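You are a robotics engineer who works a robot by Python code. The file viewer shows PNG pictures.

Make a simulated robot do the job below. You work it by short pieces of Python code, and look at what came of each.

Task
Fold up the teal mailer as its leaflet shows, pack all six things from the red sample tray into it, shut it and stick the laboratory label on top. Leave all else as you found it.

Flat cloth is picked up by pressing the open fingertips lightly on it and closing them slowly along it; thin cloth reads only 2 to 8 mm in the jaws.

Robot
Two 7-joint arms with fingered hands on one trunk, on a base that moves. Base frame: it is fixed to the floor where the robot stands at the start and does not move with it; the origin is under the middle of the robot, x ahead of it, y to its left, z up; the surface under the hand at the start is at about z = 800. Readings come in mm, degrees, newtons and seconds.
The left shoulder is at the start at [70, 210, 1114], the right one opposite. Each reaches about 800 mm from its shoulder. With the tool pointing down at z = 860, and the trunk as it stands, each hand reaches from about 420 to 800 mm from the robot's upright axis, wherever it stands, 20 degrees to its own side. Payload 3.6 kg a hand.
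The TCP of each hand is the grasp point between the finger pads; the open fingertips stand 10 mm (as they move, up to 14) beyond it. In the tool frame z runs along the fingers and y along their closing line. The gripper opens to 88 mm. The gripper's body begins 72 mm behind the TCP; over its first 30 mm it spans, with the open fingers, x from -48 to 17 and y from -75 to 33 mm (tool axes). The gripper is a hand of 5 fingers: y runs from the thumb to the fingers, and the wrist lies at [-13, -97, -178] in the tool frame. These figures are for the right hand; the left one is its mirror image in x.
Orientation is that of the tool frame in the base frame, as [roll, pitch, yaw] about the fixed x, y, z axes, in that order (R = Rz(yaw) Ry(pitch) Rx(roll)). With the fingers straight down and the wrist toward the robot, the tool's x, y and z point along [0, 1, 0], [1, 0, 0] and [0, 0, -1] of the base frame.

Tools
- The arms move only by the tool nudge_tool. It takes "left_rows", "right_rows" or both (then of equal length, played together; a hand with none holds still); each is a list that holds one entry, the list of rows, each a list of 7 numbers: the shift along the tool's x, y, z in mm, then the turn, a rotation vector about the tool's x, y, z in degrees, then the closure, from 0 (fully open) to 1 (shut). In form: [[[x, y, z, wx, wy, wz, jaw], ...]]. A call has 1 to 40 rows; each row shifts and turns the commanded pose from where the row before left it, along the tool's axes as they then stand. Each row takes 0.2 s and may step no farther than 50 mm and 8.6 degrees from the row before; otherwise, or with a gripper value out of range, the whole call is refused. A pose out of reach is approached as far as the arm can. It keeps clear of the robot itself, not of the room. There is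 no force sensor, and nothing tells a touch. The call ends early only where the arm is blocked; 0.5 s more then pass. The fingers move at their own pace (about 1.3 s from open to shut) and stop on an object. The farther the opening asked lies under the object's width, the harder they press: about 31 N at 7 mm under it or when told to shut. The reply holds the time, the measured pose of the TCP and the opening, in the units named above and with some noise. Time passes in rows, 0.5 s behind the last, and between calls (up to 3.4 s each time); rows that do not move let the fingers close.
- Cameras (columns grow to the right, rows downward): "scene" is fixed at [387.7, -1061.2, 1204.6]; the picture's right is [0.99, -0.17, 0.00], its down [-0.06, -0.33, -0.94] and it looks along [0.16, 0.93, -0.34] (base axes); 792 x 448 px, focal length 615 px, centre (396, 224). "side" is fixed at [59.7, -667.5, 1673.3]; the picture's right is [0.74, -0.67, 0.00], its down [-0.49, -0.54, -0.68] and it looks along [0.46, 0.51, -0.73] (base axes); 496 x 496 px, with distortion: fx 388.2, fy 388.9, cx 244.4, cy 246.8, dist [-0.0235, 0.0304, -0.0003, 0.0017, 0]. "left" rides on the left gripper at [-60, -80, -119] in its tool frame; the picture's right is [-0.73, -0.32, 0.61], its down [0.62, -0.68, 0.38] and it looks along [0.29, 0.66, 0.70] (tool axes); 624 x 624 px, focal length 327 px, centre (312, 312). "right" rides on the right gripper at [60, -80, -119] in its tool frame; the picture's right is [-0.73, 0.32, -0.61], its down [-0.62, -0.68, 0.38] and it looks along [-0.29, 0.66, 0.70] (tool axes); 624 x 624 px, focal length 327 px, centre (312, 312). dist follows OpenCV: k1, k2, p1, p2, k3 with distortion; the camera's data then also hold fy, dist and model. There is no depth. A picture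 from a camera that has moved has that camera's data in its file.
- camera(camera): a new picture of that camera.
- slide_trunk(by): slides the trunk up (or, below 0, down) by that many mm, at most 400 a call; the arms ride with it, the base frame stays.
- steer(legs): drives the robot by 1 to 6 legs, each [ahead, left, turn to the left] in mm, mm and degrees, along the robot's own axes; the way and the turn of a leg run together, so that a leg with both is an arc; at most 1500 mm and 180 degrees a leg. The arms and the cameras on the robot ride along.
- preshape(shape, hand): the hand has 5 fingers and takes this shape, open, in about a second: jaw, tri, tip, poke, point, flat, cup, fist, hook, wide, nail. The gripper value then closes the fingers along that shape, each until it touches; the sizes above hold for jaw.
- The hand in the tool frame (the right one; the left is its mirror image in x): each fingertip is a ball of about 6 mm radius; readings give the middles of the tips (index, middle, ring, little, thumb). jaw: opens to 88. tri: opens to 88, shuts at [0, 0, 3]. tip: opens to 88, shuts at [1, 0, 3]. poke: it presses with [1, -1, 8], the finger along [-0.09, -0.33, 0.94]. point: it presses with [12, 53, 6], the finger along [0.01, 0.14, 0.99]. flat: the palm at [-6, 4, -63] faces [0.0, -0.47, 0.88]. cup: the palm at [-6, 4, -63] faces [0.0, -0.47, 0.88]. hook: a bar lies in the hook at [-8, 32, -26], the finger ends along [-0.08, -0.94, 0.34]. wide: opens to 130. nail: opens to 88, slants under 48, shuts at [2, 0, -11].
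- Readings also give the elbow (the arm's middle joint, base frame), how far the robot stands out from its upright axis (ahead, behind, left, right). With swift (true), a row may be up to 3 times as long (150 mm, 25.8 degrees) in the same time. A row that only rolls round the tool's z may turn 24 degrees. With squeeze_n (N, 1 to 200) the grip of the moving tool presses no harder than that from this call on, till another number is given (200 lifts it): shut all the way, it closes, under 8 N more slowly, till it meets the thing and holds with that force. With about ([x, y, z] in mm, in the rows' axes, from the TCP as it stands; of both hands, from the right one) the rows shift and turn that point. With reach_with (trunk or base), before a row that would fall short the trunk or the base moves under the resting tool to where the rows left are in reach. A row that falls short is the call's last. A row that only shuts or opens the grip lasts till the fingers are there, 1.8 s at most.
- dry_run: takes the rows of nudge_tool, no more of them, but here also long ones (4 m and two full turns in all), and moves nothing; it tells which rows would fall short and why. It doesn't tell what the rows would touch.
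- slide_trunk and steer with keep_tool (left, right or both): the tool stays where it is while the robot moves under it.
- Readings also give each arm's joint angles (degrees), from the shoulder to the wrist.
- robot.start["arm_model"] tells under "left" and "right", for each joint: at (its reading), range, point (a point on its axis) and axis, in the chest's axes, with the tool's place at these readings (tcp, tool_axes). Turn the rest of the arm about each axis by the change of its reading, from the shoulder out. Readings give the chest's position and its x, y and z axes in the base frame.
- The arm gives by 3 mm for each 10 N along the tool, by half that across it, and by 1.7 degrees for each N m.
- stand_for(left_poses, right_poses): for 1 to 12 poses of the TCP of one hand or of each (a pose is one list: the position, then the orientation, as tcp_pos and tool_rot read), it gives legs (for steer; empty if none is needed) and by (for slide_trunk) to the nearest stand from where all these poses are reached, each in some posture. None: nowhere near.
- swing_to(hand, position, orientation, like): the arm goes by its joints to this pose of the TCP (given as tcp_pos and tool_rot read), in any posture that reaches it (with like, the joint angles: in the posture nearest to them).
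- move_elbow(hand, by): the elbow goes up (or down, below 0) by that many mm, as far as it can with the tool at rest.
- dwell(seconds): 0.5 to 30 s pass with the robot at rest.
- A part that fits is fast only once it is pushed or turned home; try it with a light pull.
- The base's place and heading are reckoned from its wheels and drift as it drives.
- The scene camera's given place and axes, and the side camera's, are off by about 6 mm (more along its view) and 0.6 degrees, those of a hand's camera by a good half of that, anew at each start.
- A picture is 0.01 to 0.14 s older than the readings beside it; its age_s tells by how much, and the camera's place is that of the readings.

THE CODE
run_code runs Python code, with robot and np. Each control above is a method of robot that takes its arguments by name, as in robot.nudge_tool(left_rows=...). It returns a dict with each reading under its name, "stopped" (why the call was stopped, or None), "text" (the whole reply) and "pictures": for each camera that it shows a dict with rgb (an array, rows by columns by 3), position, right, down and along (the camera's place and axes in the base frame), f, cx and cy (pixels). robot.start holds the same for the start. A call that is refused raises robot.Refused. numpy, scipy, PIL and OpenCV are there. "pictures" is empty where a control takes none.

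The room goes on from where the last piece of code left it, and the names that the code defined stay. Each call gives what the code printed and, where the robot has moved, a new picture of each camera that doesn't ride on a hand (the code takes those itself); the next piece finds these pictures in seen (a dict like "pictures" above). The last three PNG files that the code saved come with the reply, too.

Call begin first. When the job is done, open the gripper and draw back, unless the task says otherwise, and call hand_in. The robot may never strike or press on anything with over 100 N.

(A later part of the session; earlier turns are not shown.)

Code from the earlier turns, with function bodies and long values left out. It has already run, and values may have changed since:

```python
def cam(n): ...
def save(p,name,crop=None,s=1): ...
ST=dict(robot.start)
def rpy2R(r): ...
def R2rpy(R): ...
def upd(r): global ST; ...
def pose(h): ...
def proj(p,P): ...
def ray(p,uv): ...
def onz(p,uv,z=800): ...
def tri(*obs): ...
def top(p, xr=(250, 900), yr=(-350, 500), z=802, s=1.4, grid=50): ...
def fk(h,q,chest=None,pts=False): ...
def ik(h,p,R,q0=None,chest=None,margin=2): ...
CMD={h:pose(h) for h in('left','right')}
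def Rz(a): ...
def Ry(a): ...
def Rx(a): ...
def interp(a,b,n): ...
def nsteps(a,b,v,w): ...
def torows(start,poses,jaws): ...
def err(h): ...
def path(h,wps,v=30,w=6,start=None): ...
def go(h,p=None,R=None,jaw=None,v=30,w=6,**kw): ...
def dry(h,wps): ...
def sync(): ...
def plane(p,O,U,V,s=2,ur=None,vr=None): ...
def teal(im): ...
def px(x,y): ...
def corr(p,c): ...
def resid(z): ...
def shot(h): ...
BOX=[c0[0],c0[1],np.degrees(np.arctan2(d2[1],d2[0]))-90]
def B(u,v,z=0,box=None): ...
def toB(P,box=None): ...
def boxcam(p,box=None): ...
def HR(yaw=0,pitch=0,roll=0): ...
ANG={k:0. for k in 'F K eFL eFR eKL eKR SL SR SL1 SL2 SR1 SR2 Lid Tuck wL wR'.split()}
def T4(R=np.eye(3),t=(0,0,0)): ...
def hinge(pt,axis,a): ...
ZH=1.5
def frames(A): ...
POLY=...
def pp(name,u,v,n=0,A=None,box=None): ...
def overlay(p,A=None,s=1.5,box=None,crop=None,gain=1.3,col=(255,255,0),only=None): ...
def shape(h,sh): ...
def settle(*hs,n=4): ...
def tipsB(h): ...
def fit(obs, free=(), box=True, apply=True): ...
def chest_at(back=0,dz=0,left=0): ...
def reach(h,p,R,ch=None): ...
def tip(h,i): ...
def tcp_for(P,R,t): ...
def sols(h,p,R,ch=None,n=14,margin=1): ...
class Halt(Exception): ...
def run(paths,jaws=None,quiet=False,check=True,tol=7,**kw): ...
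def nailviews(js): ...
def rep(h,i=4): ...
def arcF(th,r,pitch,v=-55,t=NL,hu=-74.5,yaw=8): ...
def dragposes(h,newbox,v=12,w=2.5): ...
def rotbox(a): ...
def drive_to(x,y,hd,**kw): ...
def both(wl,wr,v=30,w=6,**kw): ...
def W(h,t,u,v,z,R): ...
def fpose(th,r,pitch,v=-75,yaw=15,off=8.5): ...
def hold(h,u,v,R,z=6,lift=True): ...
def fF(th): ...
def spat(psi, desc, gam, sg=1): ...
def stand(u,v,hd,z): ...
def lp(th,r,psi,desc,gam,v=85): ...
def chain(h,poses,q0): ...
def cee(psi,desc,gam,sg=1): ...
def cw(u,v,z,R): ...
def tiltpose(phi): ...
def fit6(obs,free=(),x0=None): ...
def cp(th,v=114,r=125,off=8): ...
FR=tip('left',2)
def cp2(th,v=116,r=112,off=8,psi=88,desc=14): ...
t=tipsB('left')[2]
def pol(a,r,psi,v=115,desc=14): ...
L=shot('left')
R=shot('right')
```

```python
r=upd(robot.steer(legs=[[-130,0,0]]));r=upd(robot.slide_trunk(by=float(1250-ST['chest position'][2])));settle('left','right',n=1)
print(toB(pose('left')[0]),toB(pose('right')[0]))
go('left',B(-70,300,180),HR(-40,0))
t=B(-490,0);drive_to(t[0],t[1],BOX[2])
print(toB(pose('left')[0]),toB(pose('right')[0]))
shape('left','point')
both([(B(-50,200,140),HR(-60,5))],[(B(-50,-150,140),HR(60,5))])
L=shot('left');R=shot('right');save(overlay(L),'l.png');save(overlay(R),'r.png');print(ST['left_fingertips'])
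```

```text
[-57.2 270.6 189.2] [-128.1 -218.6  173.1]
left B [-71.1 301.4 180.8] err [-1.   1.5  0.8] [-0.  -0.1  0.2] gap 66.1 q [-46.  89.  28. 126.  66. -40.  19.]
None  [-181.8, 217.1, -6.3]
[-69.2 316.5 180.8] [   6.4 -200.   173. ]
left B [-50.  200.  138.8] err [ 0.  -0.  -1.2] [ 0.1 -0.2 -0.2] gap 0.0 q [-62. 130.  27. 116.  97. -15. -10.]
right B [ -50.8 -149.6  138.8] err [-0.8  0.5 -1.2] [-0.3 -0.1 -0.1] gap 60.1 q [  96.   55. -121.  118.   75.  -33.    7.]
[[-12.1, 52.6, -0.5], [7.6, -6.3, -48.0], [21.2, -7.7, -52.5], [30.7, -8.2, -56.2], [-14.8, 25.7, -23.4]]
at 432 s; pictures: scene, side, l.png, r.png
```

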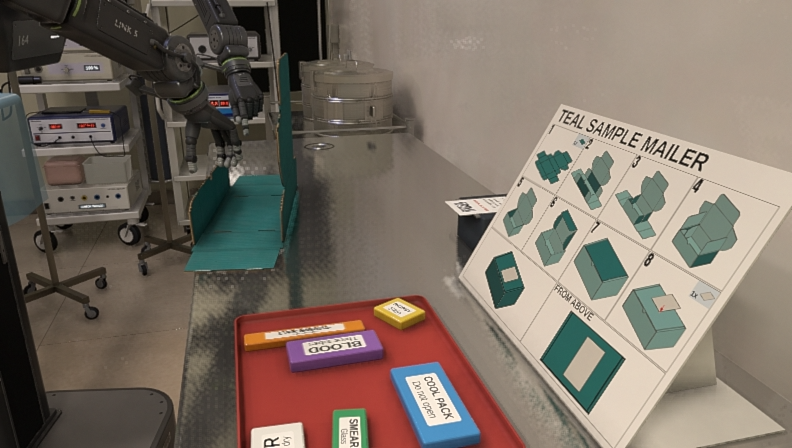

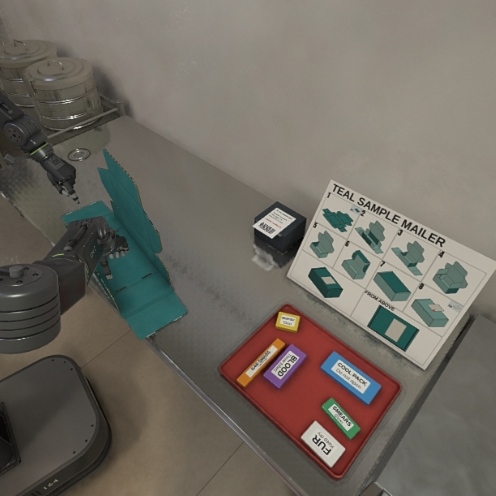

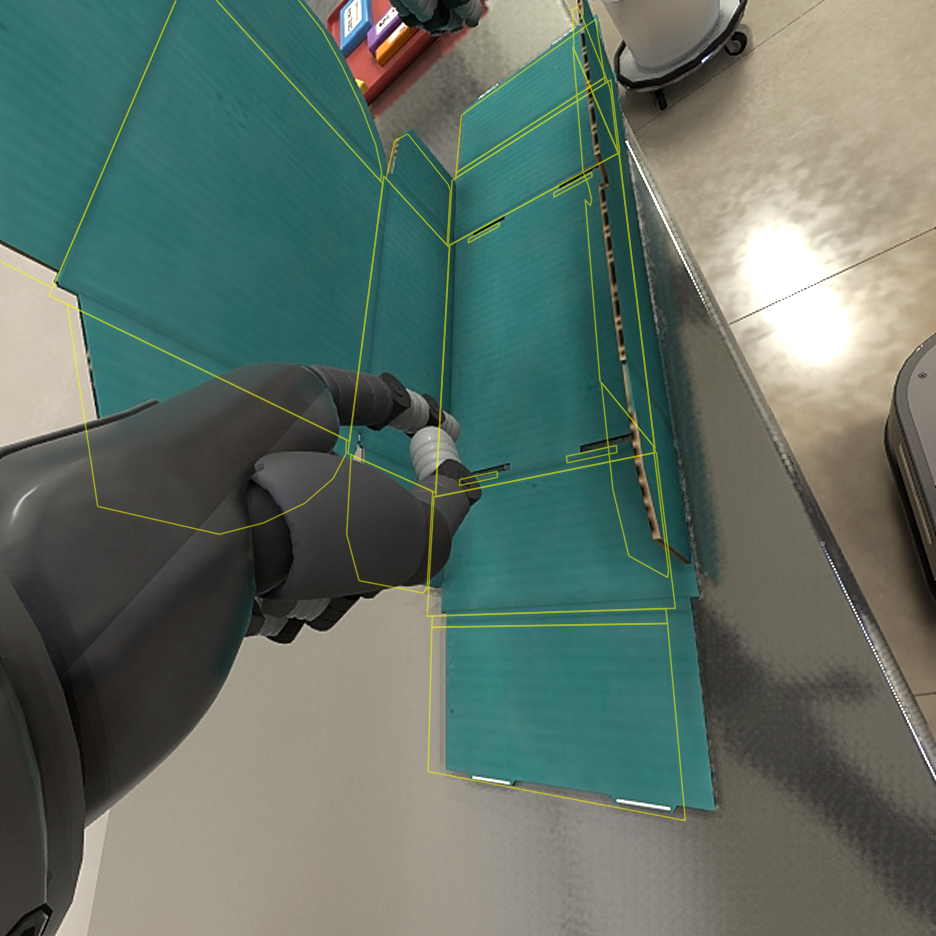

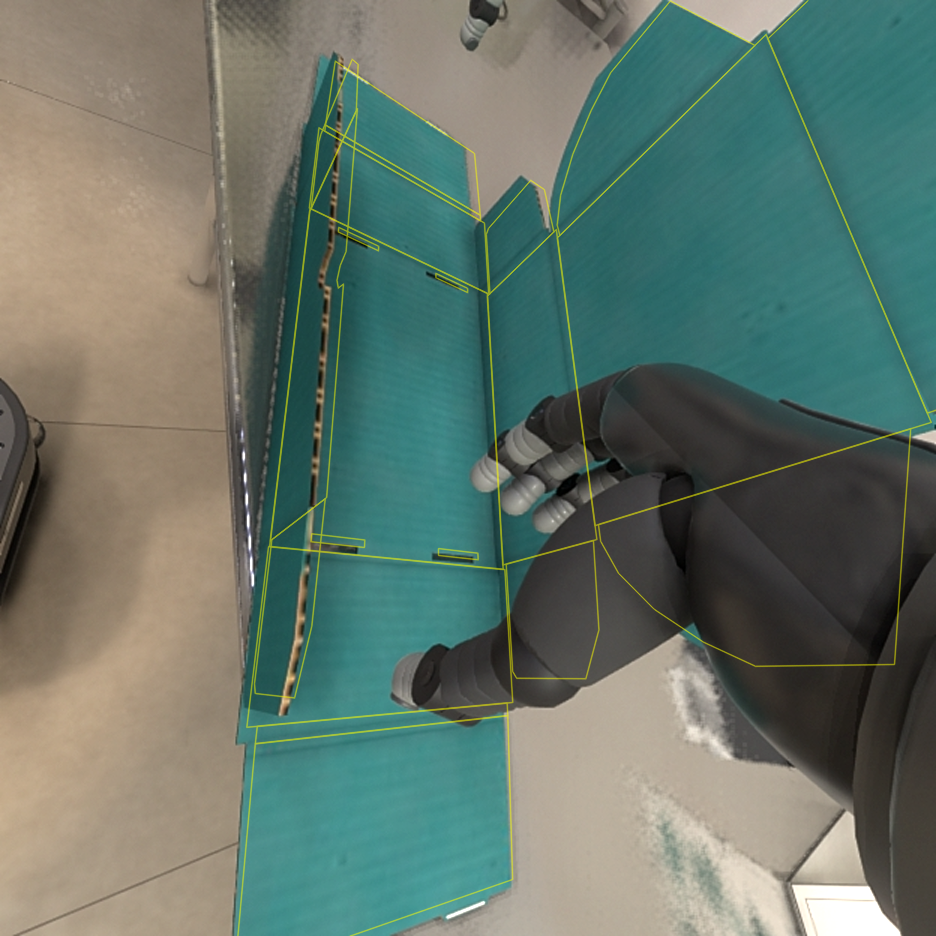

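```python
fit([(L,'base',(40.5,-111.5,1),(488,226),1.5),(L,'base',(-40.5,-111.5,1),(578,180),1.5),(L,'base',(25,111.5,1),(509,466),1.5),(L,'base',(-25,111.5,1),(580,448),1.5),(L,'SL2',(-71,288.5,1),(715,808),1.5),(L,'SL2',(71,288.5,1),(446,767),1.5),
(R,'base',(40.5,-111.5,1),(453,558),1.5),(R,'base',(40.5,111.5,1),(442,280),1.5),(R,'SR2',(71,-288.5,1),(513,886),1.5),
(R,'F',(-158.5,-10,0),(328,288),1.5),(L,'F',(-158.5,115.5,0),(622,360),1.5),(L,'F',(-158.5,10,0),(602,186),1.5),(R,'Lid',(308.5,106,1),(765,32),1.5),(L,'Lid',(308.5,106,1),(56,285),1.5),(R,'Lid',(161.5,108,0),(554,232),1.5)],free=['F','K','Lid'])
print(toB(ST['left_elbow']))
r=upd(robot.move_elbow(hand='left',by=-150));print(ST['left_joint angles'],toB(ST['left_elbow']),err('left'))
```

```text
box [298.4 162.3  -4.8] {'F': np.float64(89.4), 'K': np.float64(88.3), 'Lid': np.float64(1.2)} res [-0.4  0.5 -0.6 -2.5 -0.4  0.1  0.   0.5  0.9  1.9 -0.6  1.9  0.7  0.3  0.8  0.8  0.2  0.2 -0.6 -0.   0.4  1.1 -1.5 -1.6 -0.3  1.6  0.6 -1.2 -1.4
  1.9]
[-209.9  443.   527.2]
[-64.5, 126.6, 32.1, 116.4, 93.6, -18.7, -9.0] [-216.1  458.1  511.6] (array([ 0. ,  0.2, -1. ]), array([ 0.1, -0.3, -0.2]))
at 433 s; pictures: scene, side
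```

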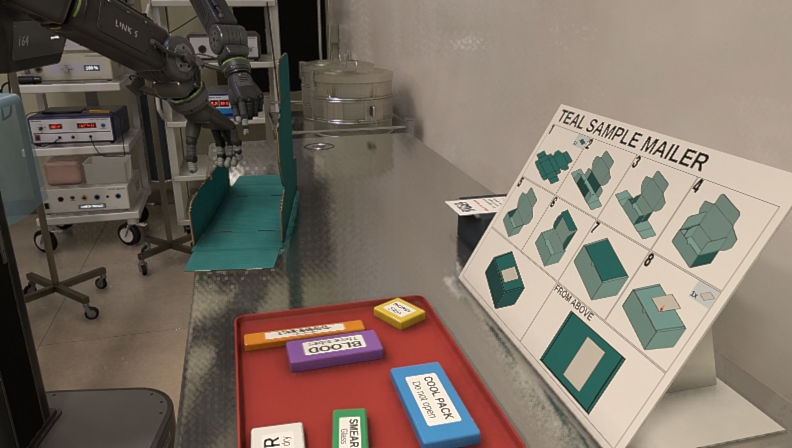

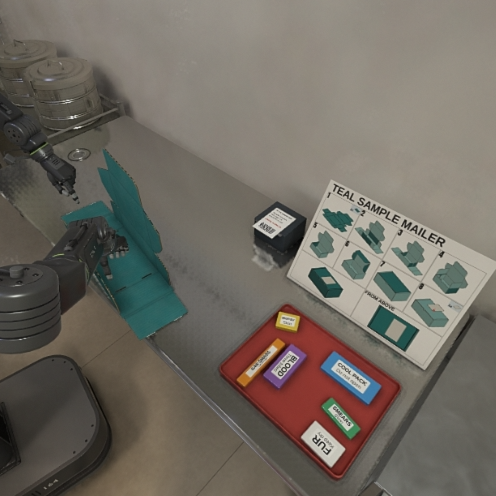

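```python
def swing(h,p,R,like):
    q,e=ik(h,p,R,like,margin=6);q0=np.array(ST[h+'_joint angles'])
    pts=np.array([toB(fk(h,q0+(q-q0)*s)[0]) for s in np.linspace(0,1,11)]);print(q,e,pts.min(0),pts.max(0))
    r=upd(robot.swing_to(hand=h,position=[float(x) for x in p],orientation=[float(x) for x in R2rpy(R)],like=[float(x) for x in q]))
    settle(h,n=1);print(r['stopped'],ST[h+'_joint angles'],toB(pose(h)[0]))
go('left',B(-90,400,240),HR(-30,0))
swing('left',B(-90,400,240),HR(-30,0),[90,75,-100,115,75,-40,10])
```

```text
left B [-90.6 402.  236.1] err [-0.4  2.1 -3.9] [-0.3 -0.2 -0. ] gap 0.0 q [ 19. 115. -44. 122. 119. -23. -28.]
[ 91.6 104.5 -98.3 122.4  94.4 -48.4 -14.1] 0.00257412199193545 [-104.2  400.   238.3] [-90.  414.2 241.8]
None [83.8, 105.1, -90.4, 122.9, 96.6, -47.6, -14.2] [-91.2 400.8 238.8]
at 438 s; pictures: scene, side
```

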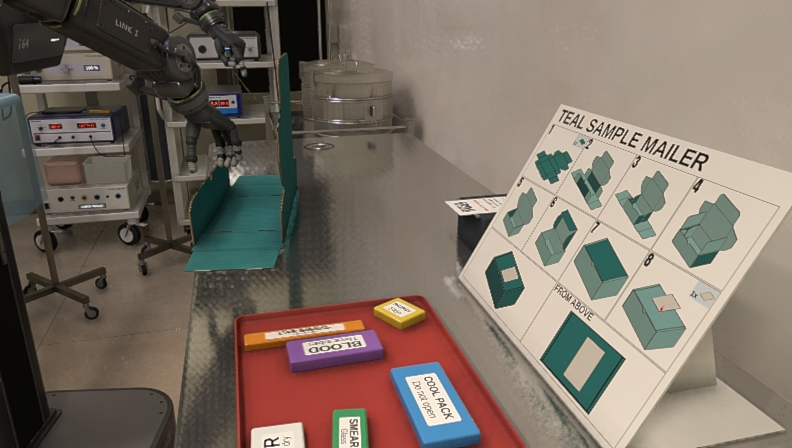

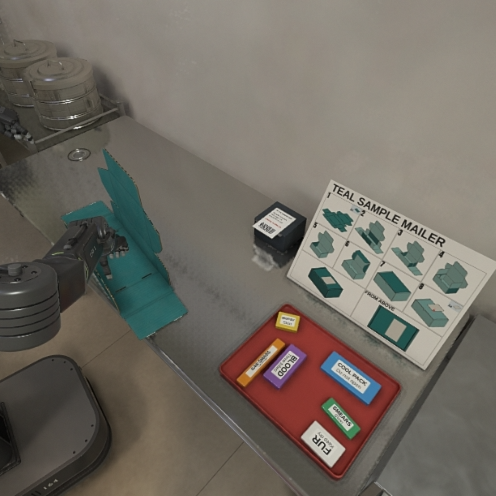

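```python
def handpts(h,sh=None,tips=None):
    sh=sh or ST[h+'_shape'];T_=np.array(ST[h+'_fingertips'] if tips is None else tips,float).copy()
    if h=='left': T_[:,0]*=-1
    out=[]
    def seg(n,pts,r0,r1):
        pts=np.array(pts,float);k=0;N=(len(pts)-1)*3
        for a,b in zip(pts[:-1],pts[1:]):
            for s in(0,1/3,2/3): out.append((n,a+(b-a)*s,r0+(r1-r0)*k/N));k+=1
        out.append((n+'_tip',pts[-1],r1))
    MCP=np.array([(9,28,-68),(-7,29,-69),(-22,27,-69),(-37,22,-70)],float)
    for i,n in enumerate(['index','middle','ring','little']):
        t=T_[i];m=MCP[i]
        if t[2]<-32 and t[1]<15: seg(n,[m,m+[0,0,44 if i<3 else 36],[t[0],4,t[2]+14],t],9,6)
        elif sh=='nail': seg(n,[m,[m[0]-3,t[1]*.45+33,-33],[t[0],t[1]+14,-16],t],9,6)
        else:
            d=np.linalg.norm(t-m);b=np.sqrt(max(0,(84 if i<3 else 72)**2-d*d))*.35;nn=np.array([0,t[2]-m[2],-(t[1]-m[1])]);nn/=np.linalg.norm(nn)
            seg(n,[m,m+(t-m)*.5+nn*b,m+(t-m)*.8+nn*b*.65,t],9,6)
    t=T_[4];C=np.array([4,-26,-82.])
    if sh=='point': seg('thumb',[C,(17,-14,-50),(20,12,-30),t],15,7)
    elif sh=='poke': seg('thumb',[C,(8,-35,-45),(12,-12,-22),t],15,7)
    elif sh=='nail': seg('thumb',[C,(2,t[1]*.3-28,-50),(0,t[1]-16,-17),t],15,7)
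    else: seg('thumb',[C,(2,t[1]*.2-27,-48),(t[0],t[1]*.7-10,-18),t],15,7)
    for x in(4,-14,-32):
        for y,z in[(14,-78),(-10,-90),(-33,-102)]: out.append(('palm',np.array([x,y,z],float),15))
    out+=[('flange',np.array([-10,-64,-126.]),42),('wrist',np.array([-13,-97,-178.]),50),('cam',np.array([72,-88,-128.]),18),('cam',np.array([45,-88,-136.]),10)]
    P=np.array([o[1] for o in out]);
    if h=='left': P[:,0]*=-1
    return [o[0] for o in out],P,np.array([o[2] for o in out])
def polydist(Q,pl):
    pl=np.array(pl,float);a=pl;b=np.roll(pl,-1,0);d=b-a
    t=np.clip(((Q[:,None,:2]-a)*d).sum(-1)/(d*d).sum(-1),0,1);e=np.linalg.norm(Q[:,None,:2]-(a+t[...,None]*d),axis=-1).min(1)
    y=Q[:,1:2];x=Q[:,0:1];cr=((a[:,1]>y)!=(b[:,1]>y))&(x<a[:,0]+(y-a[:,1])*d[:,0]/np.where(d[:,1]==0,1e-9,d[:,1]))
    e[cr.sum(1)%2==1]=0
    return np.hypot(e,Q[:,2]-ZH)-1.5
def clear(h,poses,angs=None,m=5,hp=None,show=True):
    nm,P,r=hp or handpts(h);res={}
    for k,(p,R_) in enumerate(poses):
        Wd=toB(p+P@R_.T);F=frames({**ANG,**(angs[k] if angs else {})})
        ds={'table':Wd[:,2]-r}
        for n,pl in POLY.items():
            Mi=np.linalg.inv(F[n]);ds[n]=polydist(Wd@Mi[:3,:3].T+Mi[:3,3],pl)-r
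        for n,d in ds.items():
            for i in np.where(d<m)[0]:
                key=(nm[i],n)
                if key not in res or d[i]<res[key][0]: res[key]=(round(float(d[i]),1),k)
    if show: print(h,len(poses),'poses;',', '.join(f'{a}/{b}:{v[0]}@{v[1]}' for (a,b),v in sorted(res.items(),key=lambda x:x[1])))
    return res
PT={'left':tip('left',0)}
def earpose(h,which,a,r=50,z=58,off=8):
    sg=1 if h=='left' else -1;n='e'+which+('L' if sg>0 else 'R');su=-1 if which=='F' else 1
    P=pp(n,su*(77+z-1.5),sg*(115.5+r),-off,A={n:a})
    if which=='F': R=HR(-sg*np.interp(a,[0,90],[70,85]),np.interp(a,[0,90],[0,10]))
    else: R=HR(-sg*np.interp(a,[0,30,100,135],[100,90,40,30]),np.interp(a,[0,40,100],[-15,-10,12]))
    return tcp_for(P,R,PT[h]),R
aa=np.arange(-8,133,7.)
clear('left',[earpose('left','F',a) for a in aa],[{'eFL':max(a,0)} for a in aa])
clear('left',[earpose('left','K',a) for a in aa],[{'eKL':max(a,0),'eFL':90} for a in aa])
clear('right',[(B(-5,-55,11),HR(90,0))])
```

```text
left 21 poses; index/eFL:-7.6@14, index_tip/eFL:0.5@18
left 21 poses; index/eKL:-7.4@20, index_tip/eKL:0.5@20
right 1 poses; thumb_tip/base:-1.9@0, index_tip/base:-1.3@0, middle_tip/base:-1.3@0, thumb_tip/table:1.1@0, ring_tip/base:1.5@0, index_tip/table:1.7@0, middle_tip/table:1.7@0, index/base:3.5@0, middle/base:3.5@0, thumb/base:4.2@0, ring_tip/table:4.5@0
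at 438 s; pictures: none, as the robot has not moved
```

```python
def earpose(h,which,a,r=50,z=58,off=8):
    sg=1 if h=='left' else -1;n='e'+which+('L' if sg>0 else 'R');su=-1 if which=='F' else 1
    P=pp(n,su*(77+z-1.5),sg*(115.5+r),-off,A={n:a})
    if which=='F': R=HR(-sg*np.interp(a,[0,90],[70,85]),np.interp(a,[0,60],[-8,-15]))
    else: R=HR(-sg*np.interp(a,[0,30,100,135],[100,90,45,40]),np.interp(a,[0,40,100],[-15,-15,-8]))
    return tcp_for(P,R,PT[h]),R
clear('left',[earpose('left','F',a) for a in aa],[{'eFL':max(a,0)} for a in aa])
clear('left',[earpose('left','K',a) for a in aa],[{'eKL':max(a,0),'eFL':90} for a in aa])
go('right',B(-5,-55,110),HR(90,0),quiet=True);go('right',B(-5,-55,25),quiet=True);go('right',B(-5,-55,6),v=5,tol=10)
a0=earpose('left','F',-10)
go('left',a0[0]+[0,0,70],a0[1]);settle('left',n=1)
run({'left':path('left',[a0],v=15)+[earpose('left','F',a) for a in np.arange(-4,129,6.)]});print(tipsB('left')[0])
R1=shot('right')
run({'left':[earpose('left','F',a) for a in np.arange(122,70,-7.)]},quiet=True)
go('left',CMD['left'][0]+[0,0,60],v=15,quiet=True)
R=shot('right');L=shot('left')
save(overlay(R1,{'eFL':128},s=3,crop=(200,0,520,260)),'a.png');save(overlay(R,{'eFL':90},s=3,crop=(200,0,520,260)),'r.png');save(overlay(L,{'eFL':90}),'l.png')
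```

```text
left 21 poses; index/eFL:-2.0@2, index_tip/eFL:0.5@20
left 21 poses; index/eKL:-2.0@20, index_tip/eKL:0.5@20, thumb/eFL:4.2@19
right B [ -6.2 -53.3  12. ] err [-1.   1.8  6. ] [ 0.4 -0.4  0.1] gap 59.9 q [  70.   31. -108.   79.  115.  -34.  -64.]
left B [-99.1 214.8 119.7] err [ 1.4 -1.7 -0.3] [ 0.4 -0.4 -0.3] gap 0.0 q [  70.   78. -101.  122.  100.  -27.  -44.]
left B [-26.9 144.8  44.8] err [-1.1  2.4  0.4] [-0.4  0.3  0.1] gap 80.5 q [ 58.  53. -92.  91. 131. -35. -84.]
[-34.4  93.9  57.8]
at 455 s; pictures: scene, side, a.png, r.png, l.png
```

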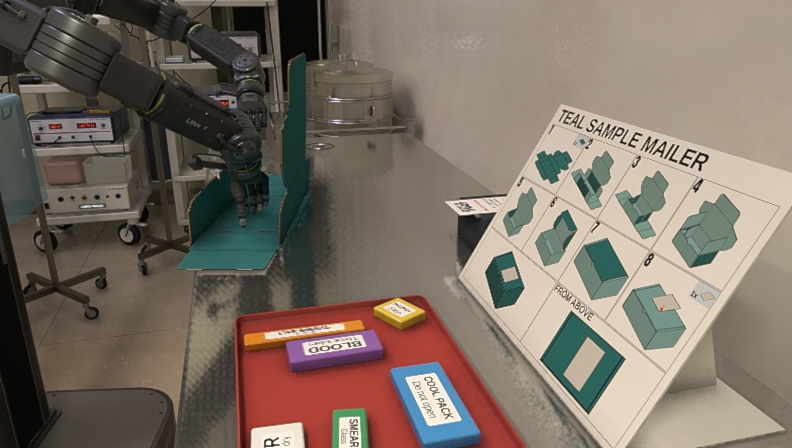

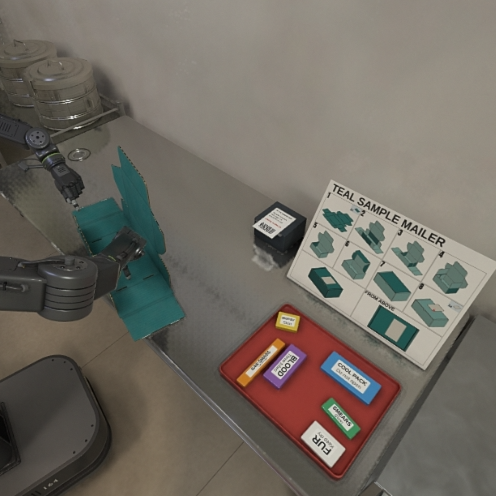

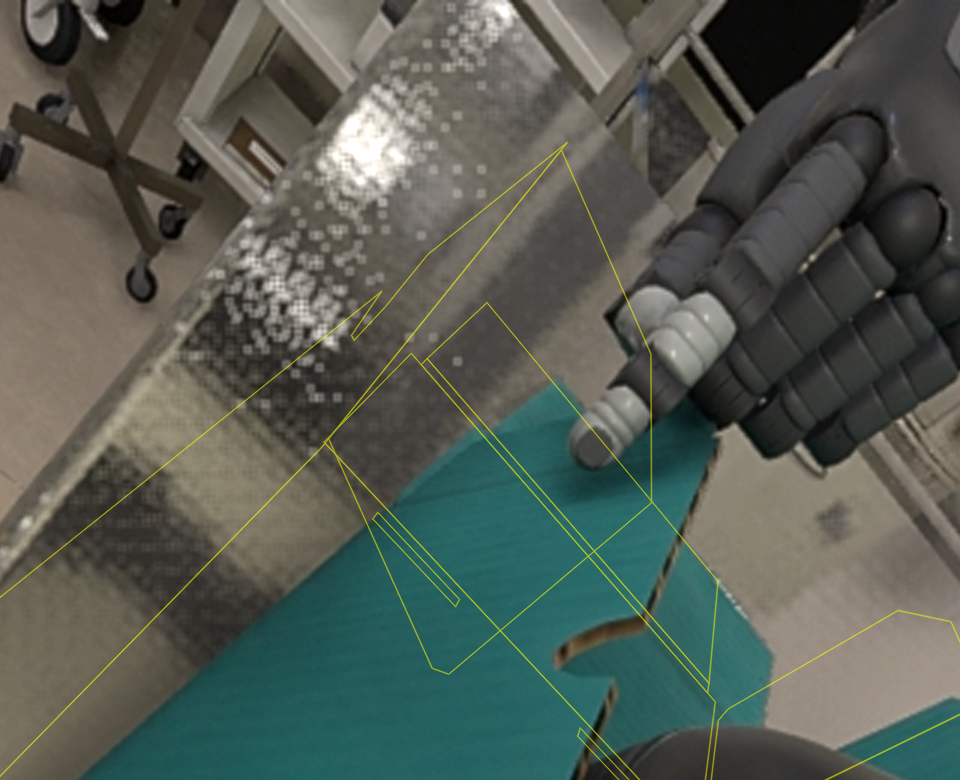

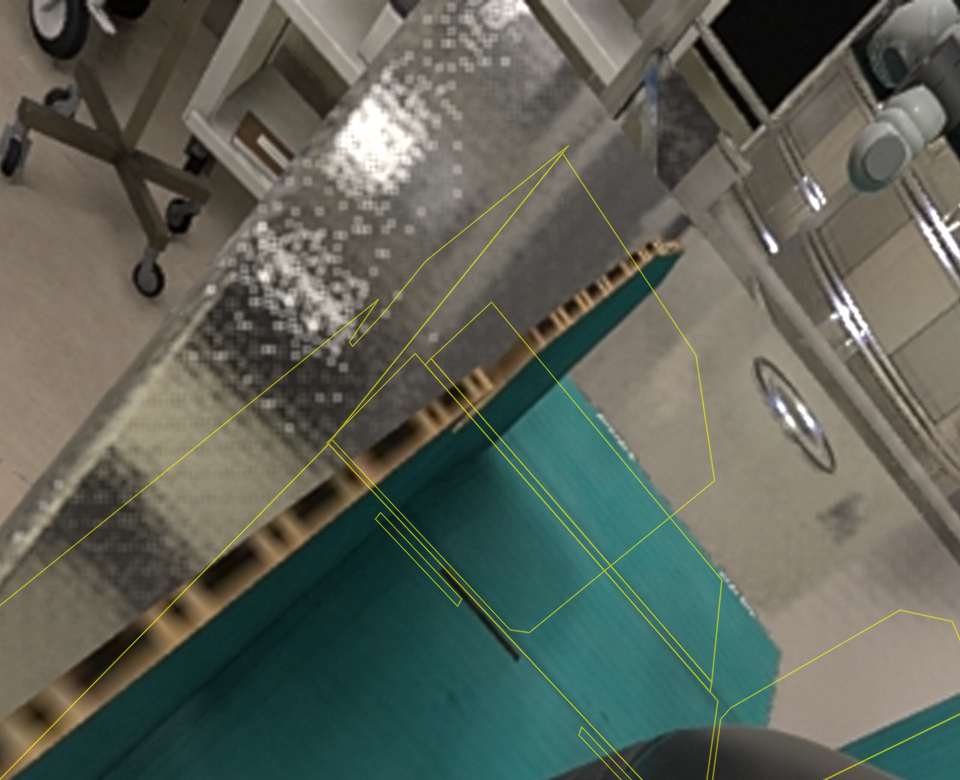

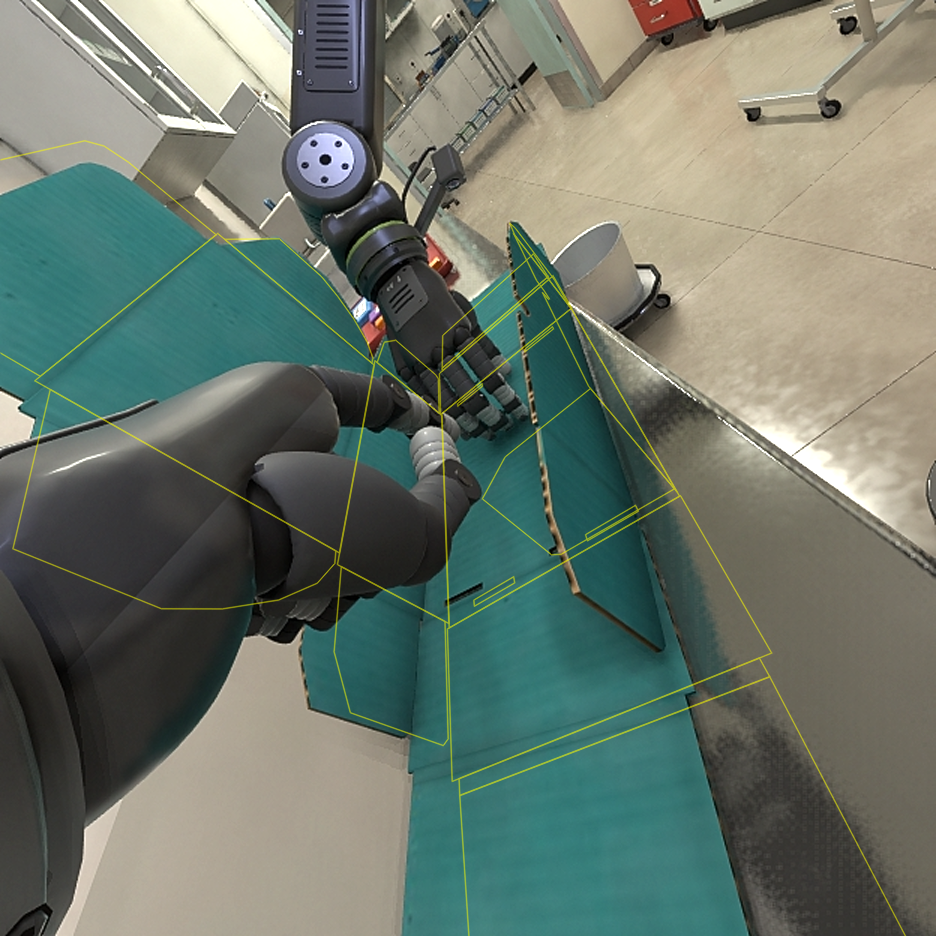

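```python
go('right',CMD['right'][0]+[0,0,120],v=15,quiet=True)
go('right',B(-60,-150,150),HR(55,5),quiet=True)
go('left',B(-50,210,150),HR(-65,5),quiet=True)
L=shot('left');R=shot('right');save(overlay(L),'l.png');save(overlay(R),'r.png')
```

```text
at 462 s; pictures: scene, side, l.png, r.png
```

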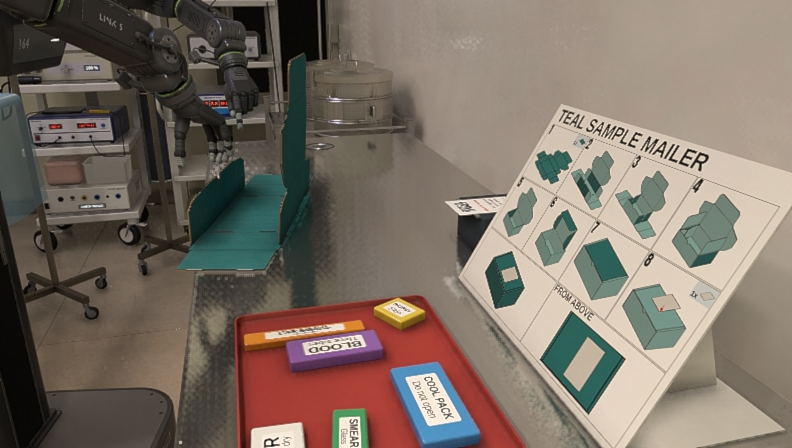

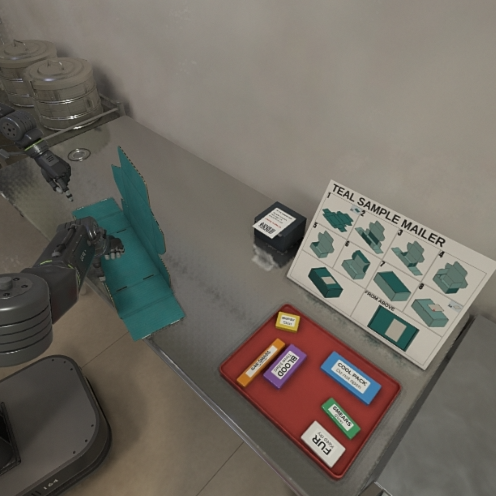

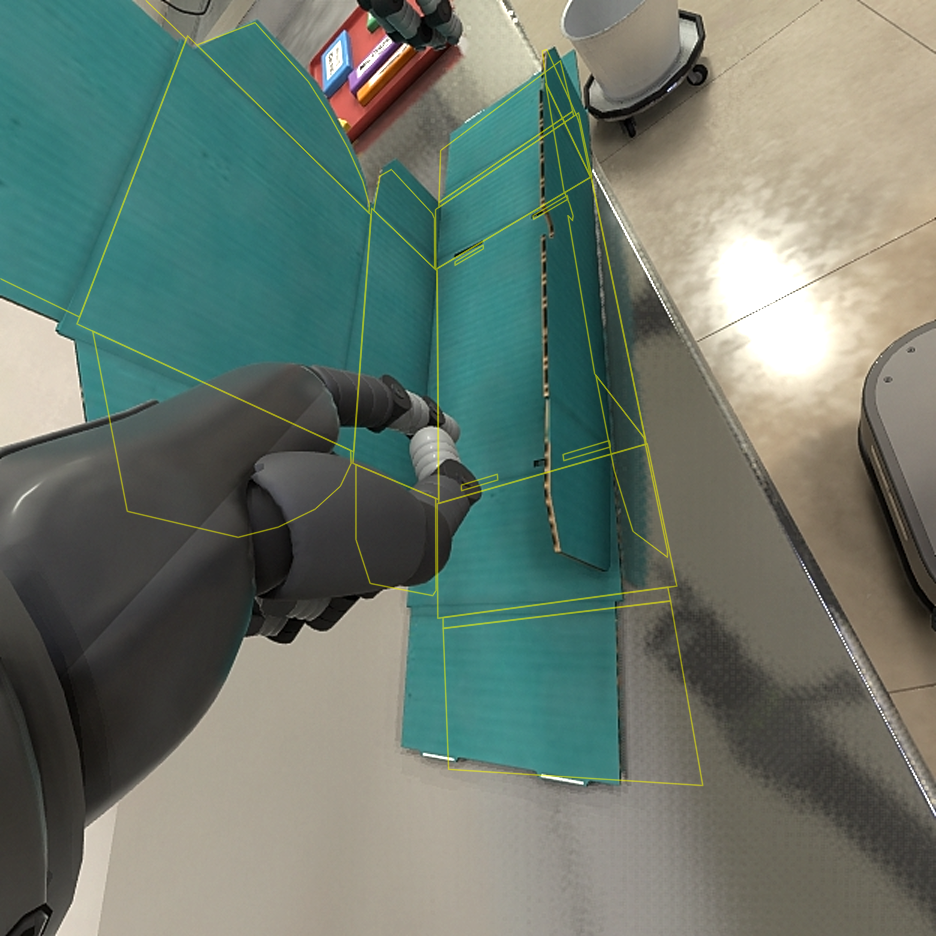

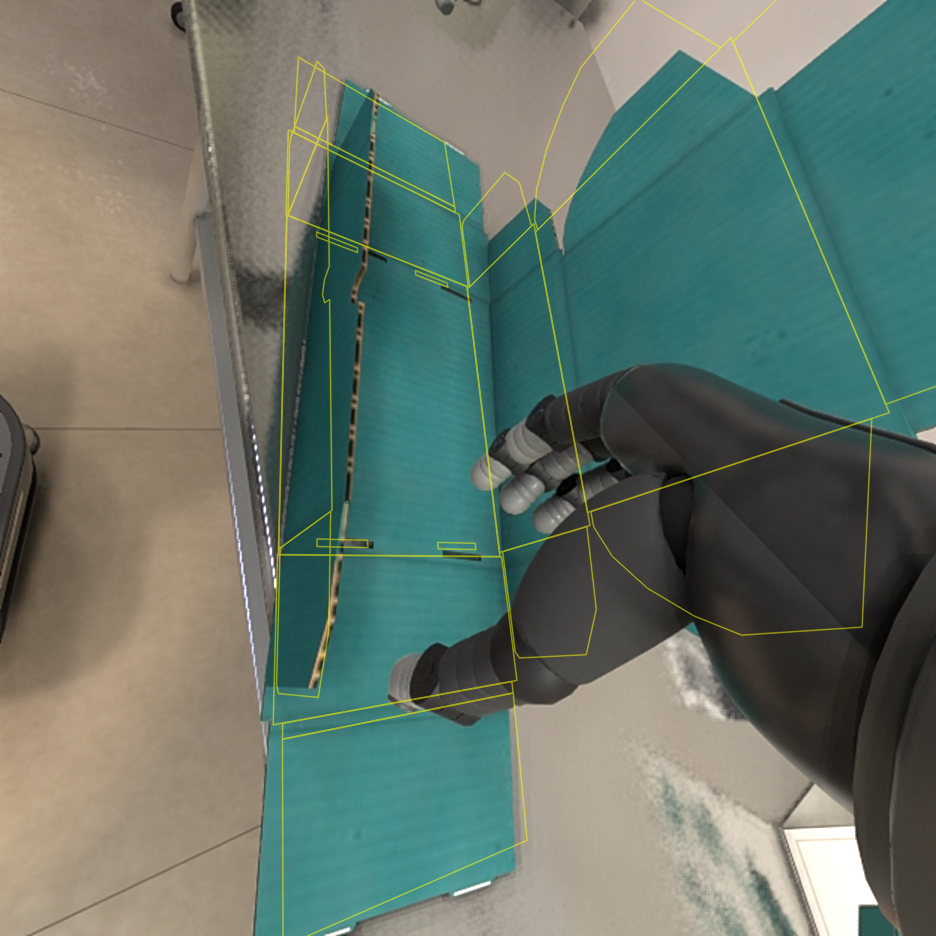

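```python
fit([(L,'base',(40.5,-111.5,1),(469,249),1.5),(L,'base',(-25,111.5,1),(534,464),1.5),(L,'SL2',(-71,288.5,1),(620,783),1.5),(L,'SL2',(71,288.5,1),(402,746),1.5),
(R,'base',(40.5,-111.5,1),(462,556),1.5),(R,'base',(40.5,111.5,1),(456,293),1.5),(R,'SR2',(71,-288.5,1),(516,870),1.5),
(R,'F',(-158.5,-10,0),(362,303),1.5),(L,'F',(-158.5,115.5,0),(547,398),1.5),(L,'F',(-158.5,10,0),(544,236),1.5),(R,'Lid',(308.5,106,1),(774,89),1.5),(L,'Lid',(308.5,106,1),(57,327),1.5),(R,'Lid',(161.5,108,0),(563,253),1.5),(L,'eFL',(-141,187,0),(558,550),1.5),(R,'eFR',(-141,-187,0),(313,687),1.5)],free=['F','K','Lid','eFL','eFR'])
```

```text
box [310.  157.5  -9.9] {'F': np.float64(91.8), 'K': np.float64(86.2), 'Lid': np.float64(-0.5), 'eFL': np.float64(3.1), 'eFR': np.float64(-0.4)} res [-1.8  0.8 -1.1 -0.5 -0.1  0.5 -0.6  0.2 -0.4  0.  -0.6  0.9 -2.3 -1.9 -2.5  0.7 -1.5 -0.8 -1.7 -1.2 -4.4  1.6  0.4  2.  -0.9  1.3 -0.  -0.1  0.
  0.9]
at 462 s; pictures: none, as the robot has not moved
```

```python
def earpose(h,which,a,off=8):
    sg=1 if h=='left' else -1;n='e'+which+('L' if sg>0 else 'R');su=-1 if which=='F' else 1
    z=np.interp(a,[70,130],[15,30]);r=np.interp(a,[70,130],[62,58])
    P=pp(n,su*(77+z-1.5),sg*(115.5+r),-off,A={n:a})
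    if which=='F': R=HR(-sg*np.interp(a,[0,60,130],[55,65,95]),-20)
    else: R=HR(-sg*np.interp(a,[0,30,90,135],[115,105,80,70]),-20)
    return tcp_for(P,R,PT[h]),R
aa=np.arange(-10,133,7.)
clear('left',[earpose('left','F',a) for a in aa],[{'eFL':max(a,0)} for a in aa],m=4)
clear('left',[earpose('left','K',a) for a in aa],[{'eKL':max(a,0),'eFL':90} for a in aa],m=4)
go('right',B(-5,-20,120),HR(90,0),jaw=0,quiet=True);go('right',B(-5,-20,25),quiet=True);go('right',B(-5,-20,4),v=5,tol=11)
a0=earpose('left','F',-10)
go('left',a0[0]+[0,0,110],a0[1]);settle('left',n=1)
run({'left':path('left',[a0],v=15)+[earpose('left','F',a) for a in np.arange(-4,51,4.)]});print(tipsB('left')[0],tip('left',0))
R=shot('right');L=shot('left')
save(overlay(R,{'eFL':48},s=3,crop=(200,0,520,260)),'r.png');save(overlay(L,{'eFL':48}),'l.png')
```

```text
left 21 poses; index_tip/eFL:0.0@2, index/eFL:0.1@2
left 21 poses; index/eKL:0.2@2, index_tip/eKL:0.4@20
right B [ -5.8 -19.6  10.6] err [-0.8  0.6  6.6] [ 1.  -0.5  0.1] gap 81.6 q [  68.   27. -106.   77.  109.  -31.  -54.]
left B [-113.6  223.8  108.5] err [0.2 1.3 1.4] [-0.1 -0.  -0.1] gap 0.0 q [ 54.  81. -93. 117. 141. -14. -84.]
left B [-49.1 212.7  -5.6] err [-1.5  0.6 -0.8] [-0.3  0.1  0.1] gap 0.0 q [ 31.  55. -66.  82. 135. -33. -94.]
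[-36.5 164.   11.5] [-11.   51.9   0.9]
at 475 s; pictures: scene, side, r.png, l.png
```

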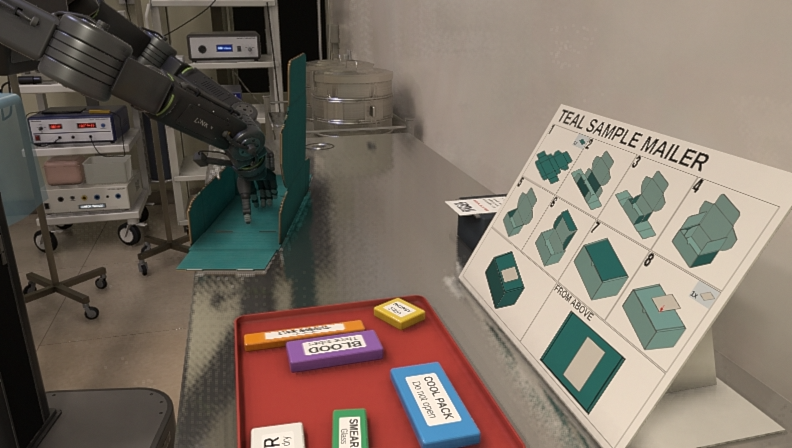

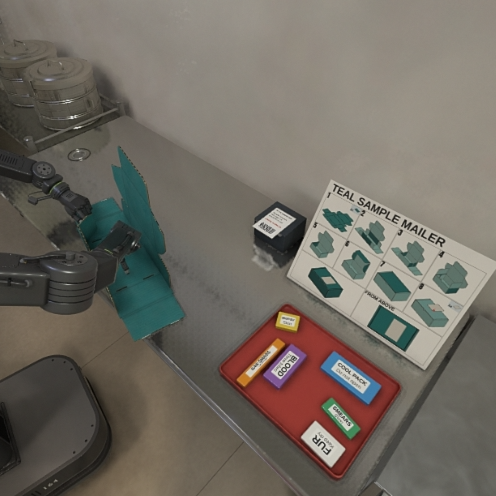

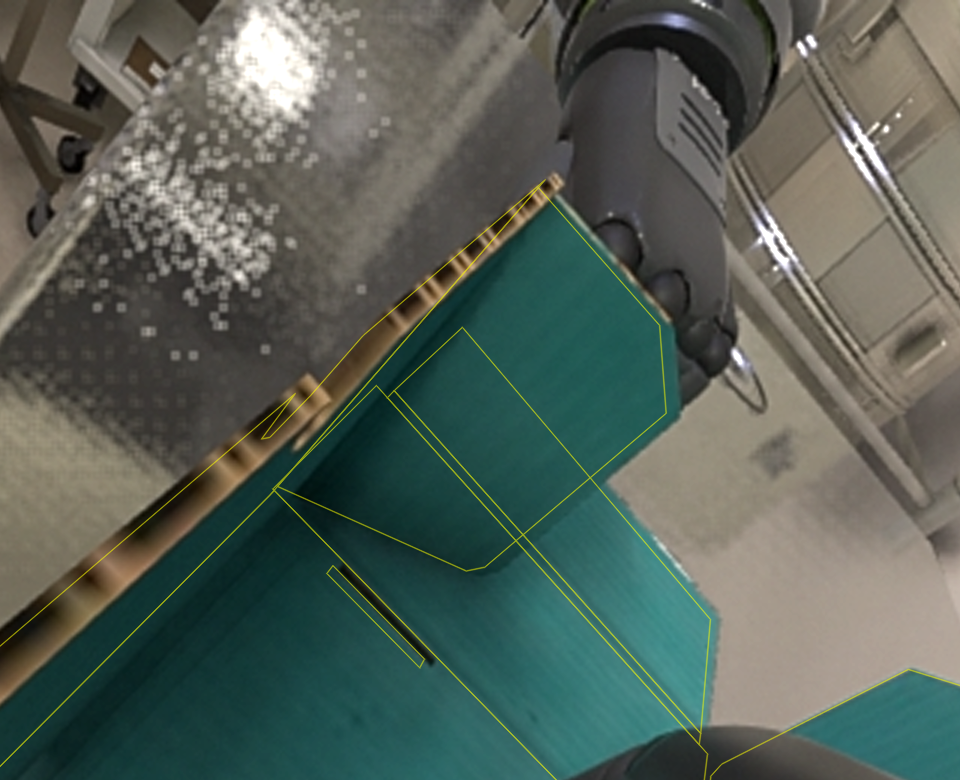

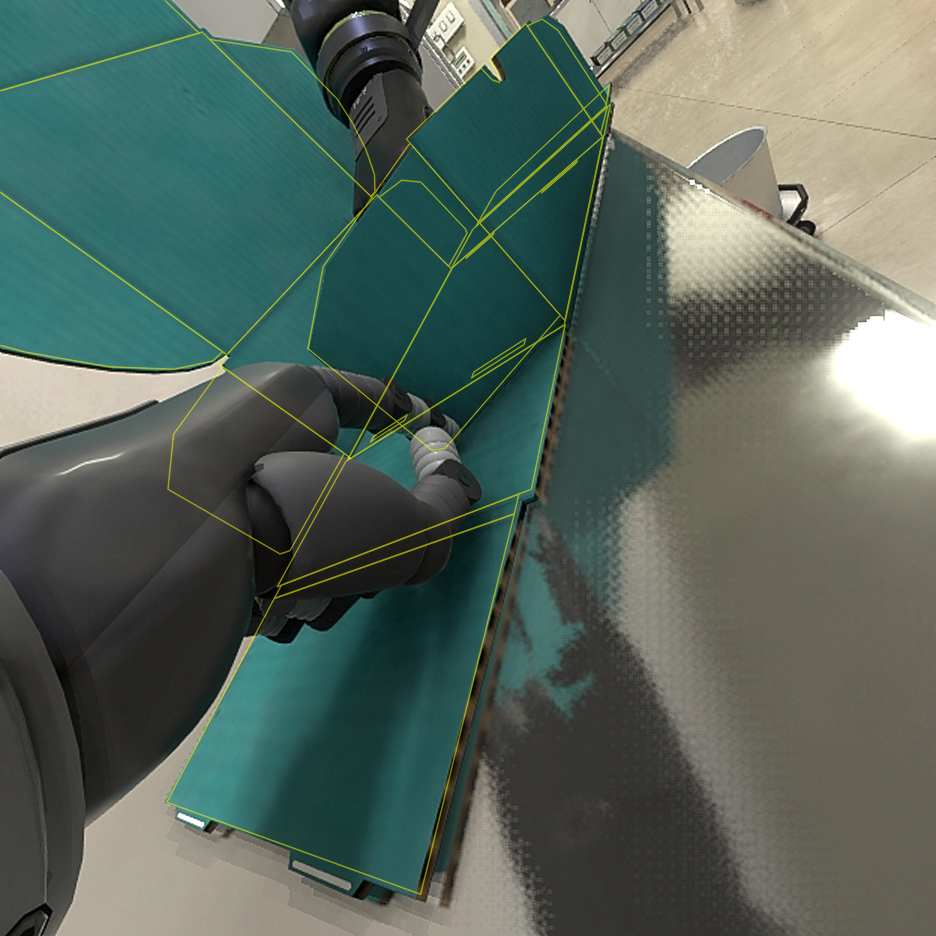

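```python
ANG['F']=90
run({'left':[earpose('left','F',a) for a in np.arange(52,129,4.)]});print(tipsB('left')[0],tip('left',0))
R1=shot('right')
run({'left':[earpose('left','F',a) for a in np.arange(122,66,-7.)]},quiet=True)
go('left',CMD['left'][0]+B(0,30,100)-B(0,0,0),v=15,quiet=True)
R=shot('right');L=shot('left')
save(np.hstack([overlay(R1,{'eFL':128},s=2.2,crop=(200,0,520,290)),overlay(R,{'eFL':90},s=2.2,crop=(200,0,520,290))]),'r.png');save(overlay(L,{'eFL':90}),'l.png')
```

```text
left B [-11.4 133.9  10.1] err [-0.8 -0.2 -0.9] [-0.3  0.2  0.1] gap 0.0 q [  48.   35.  -73.   58.  128.  -64. -103.]
[-27.1  84.3  28.2] [-12.2  53.8   0.6]
at 486 s; pictures: scene, side, r.png, l.png
```

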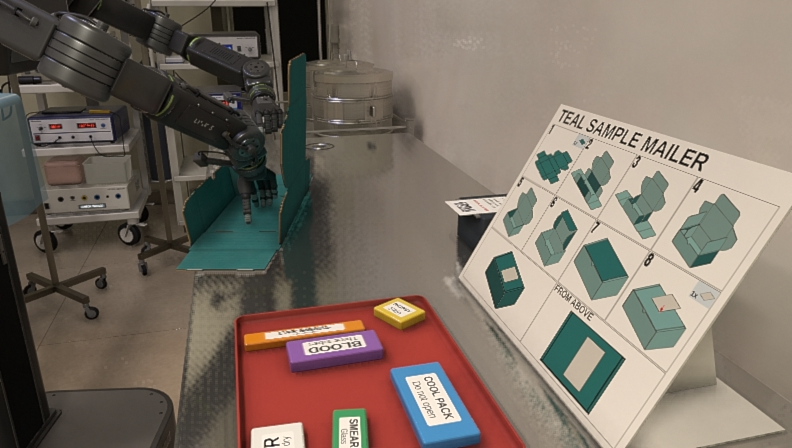

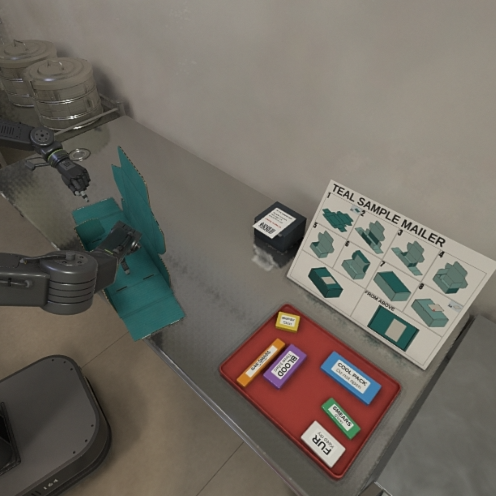

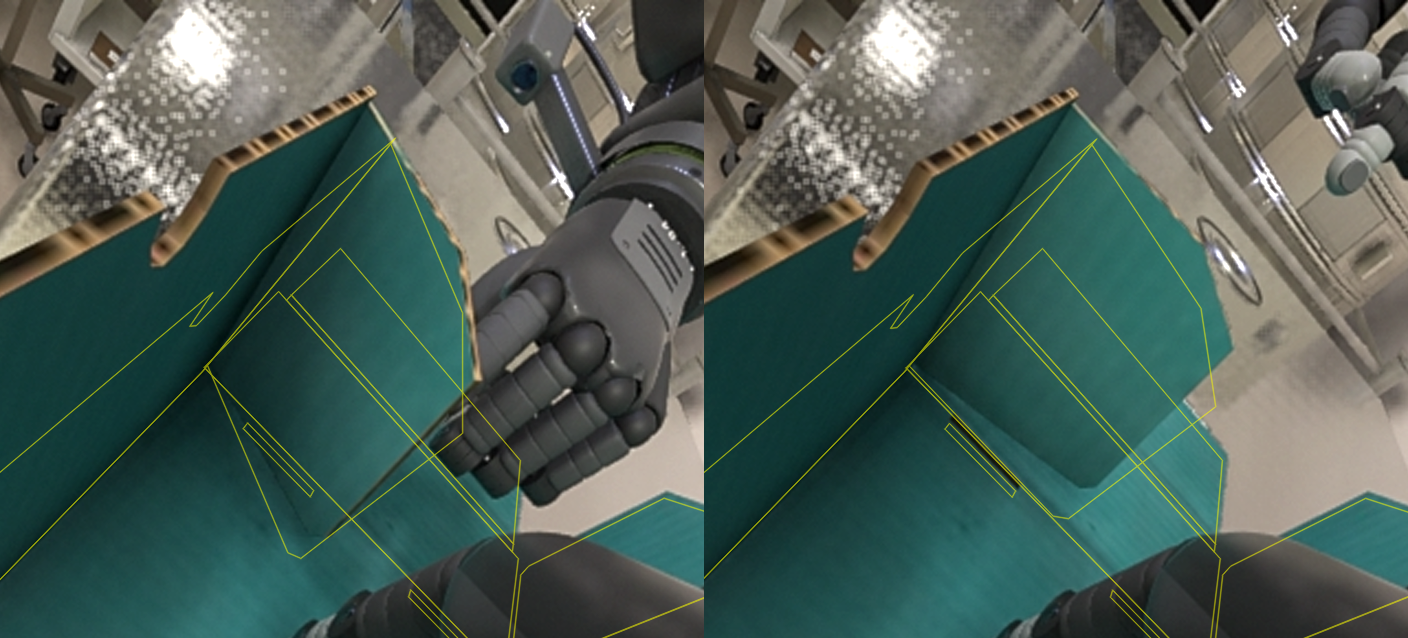

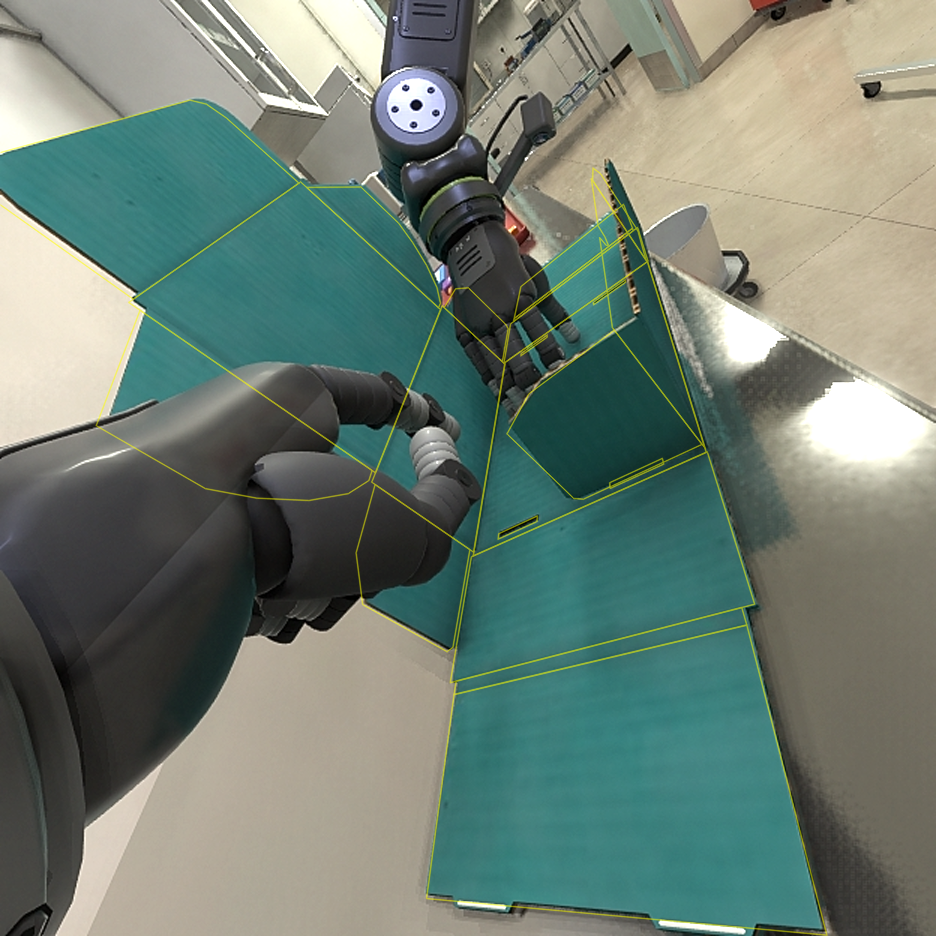

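```python
ANG['eFL']=80
fit([(L,'base',(40.5,111.5,1),(518,527),1.5),(L,'SL2',(-71,288.5,1),(826,930),1.5),(L,'SL2',(71,288.5,1),(428,894),1.5),(L,'Lid',(308.5,106,1),(134,298),1.5),(L,'Lid',(308.5,-106,1),(302,183),1.5),
(R,'eFL',(-141,187,0),(440,156.8),1),(R,'eFL',(-83,187,0),(379,220.5),1),(R,'F',(-158.5,115.5,0),(367.7,42.3),1),(L,'F',(-158.5,115.5,0),(637,315),1.5),(L,'eFL',(-141,187,0),(507,430),1.5),(L,'eFL',(-83,187,0),(571,496),1.5)],free=['F','K','eFL'])
```

```text
box [310.1 156.8  -9.8] {'F': np.float64(82.3), 'K': np.float64(86.4), 'eFL': np.float64(81.5)} res [-1.2 -0.4 -0.7  0.3 -1.8  1.5 -1.1  0.3 -0.7 -1.4 -3.7  0.5 -3.4 -0.4 -4.2  4.9  0.  -1.7  1.5 -2.7 -2.5  3. ]
at 486 s; pictures: none, as the robot has not moved
```

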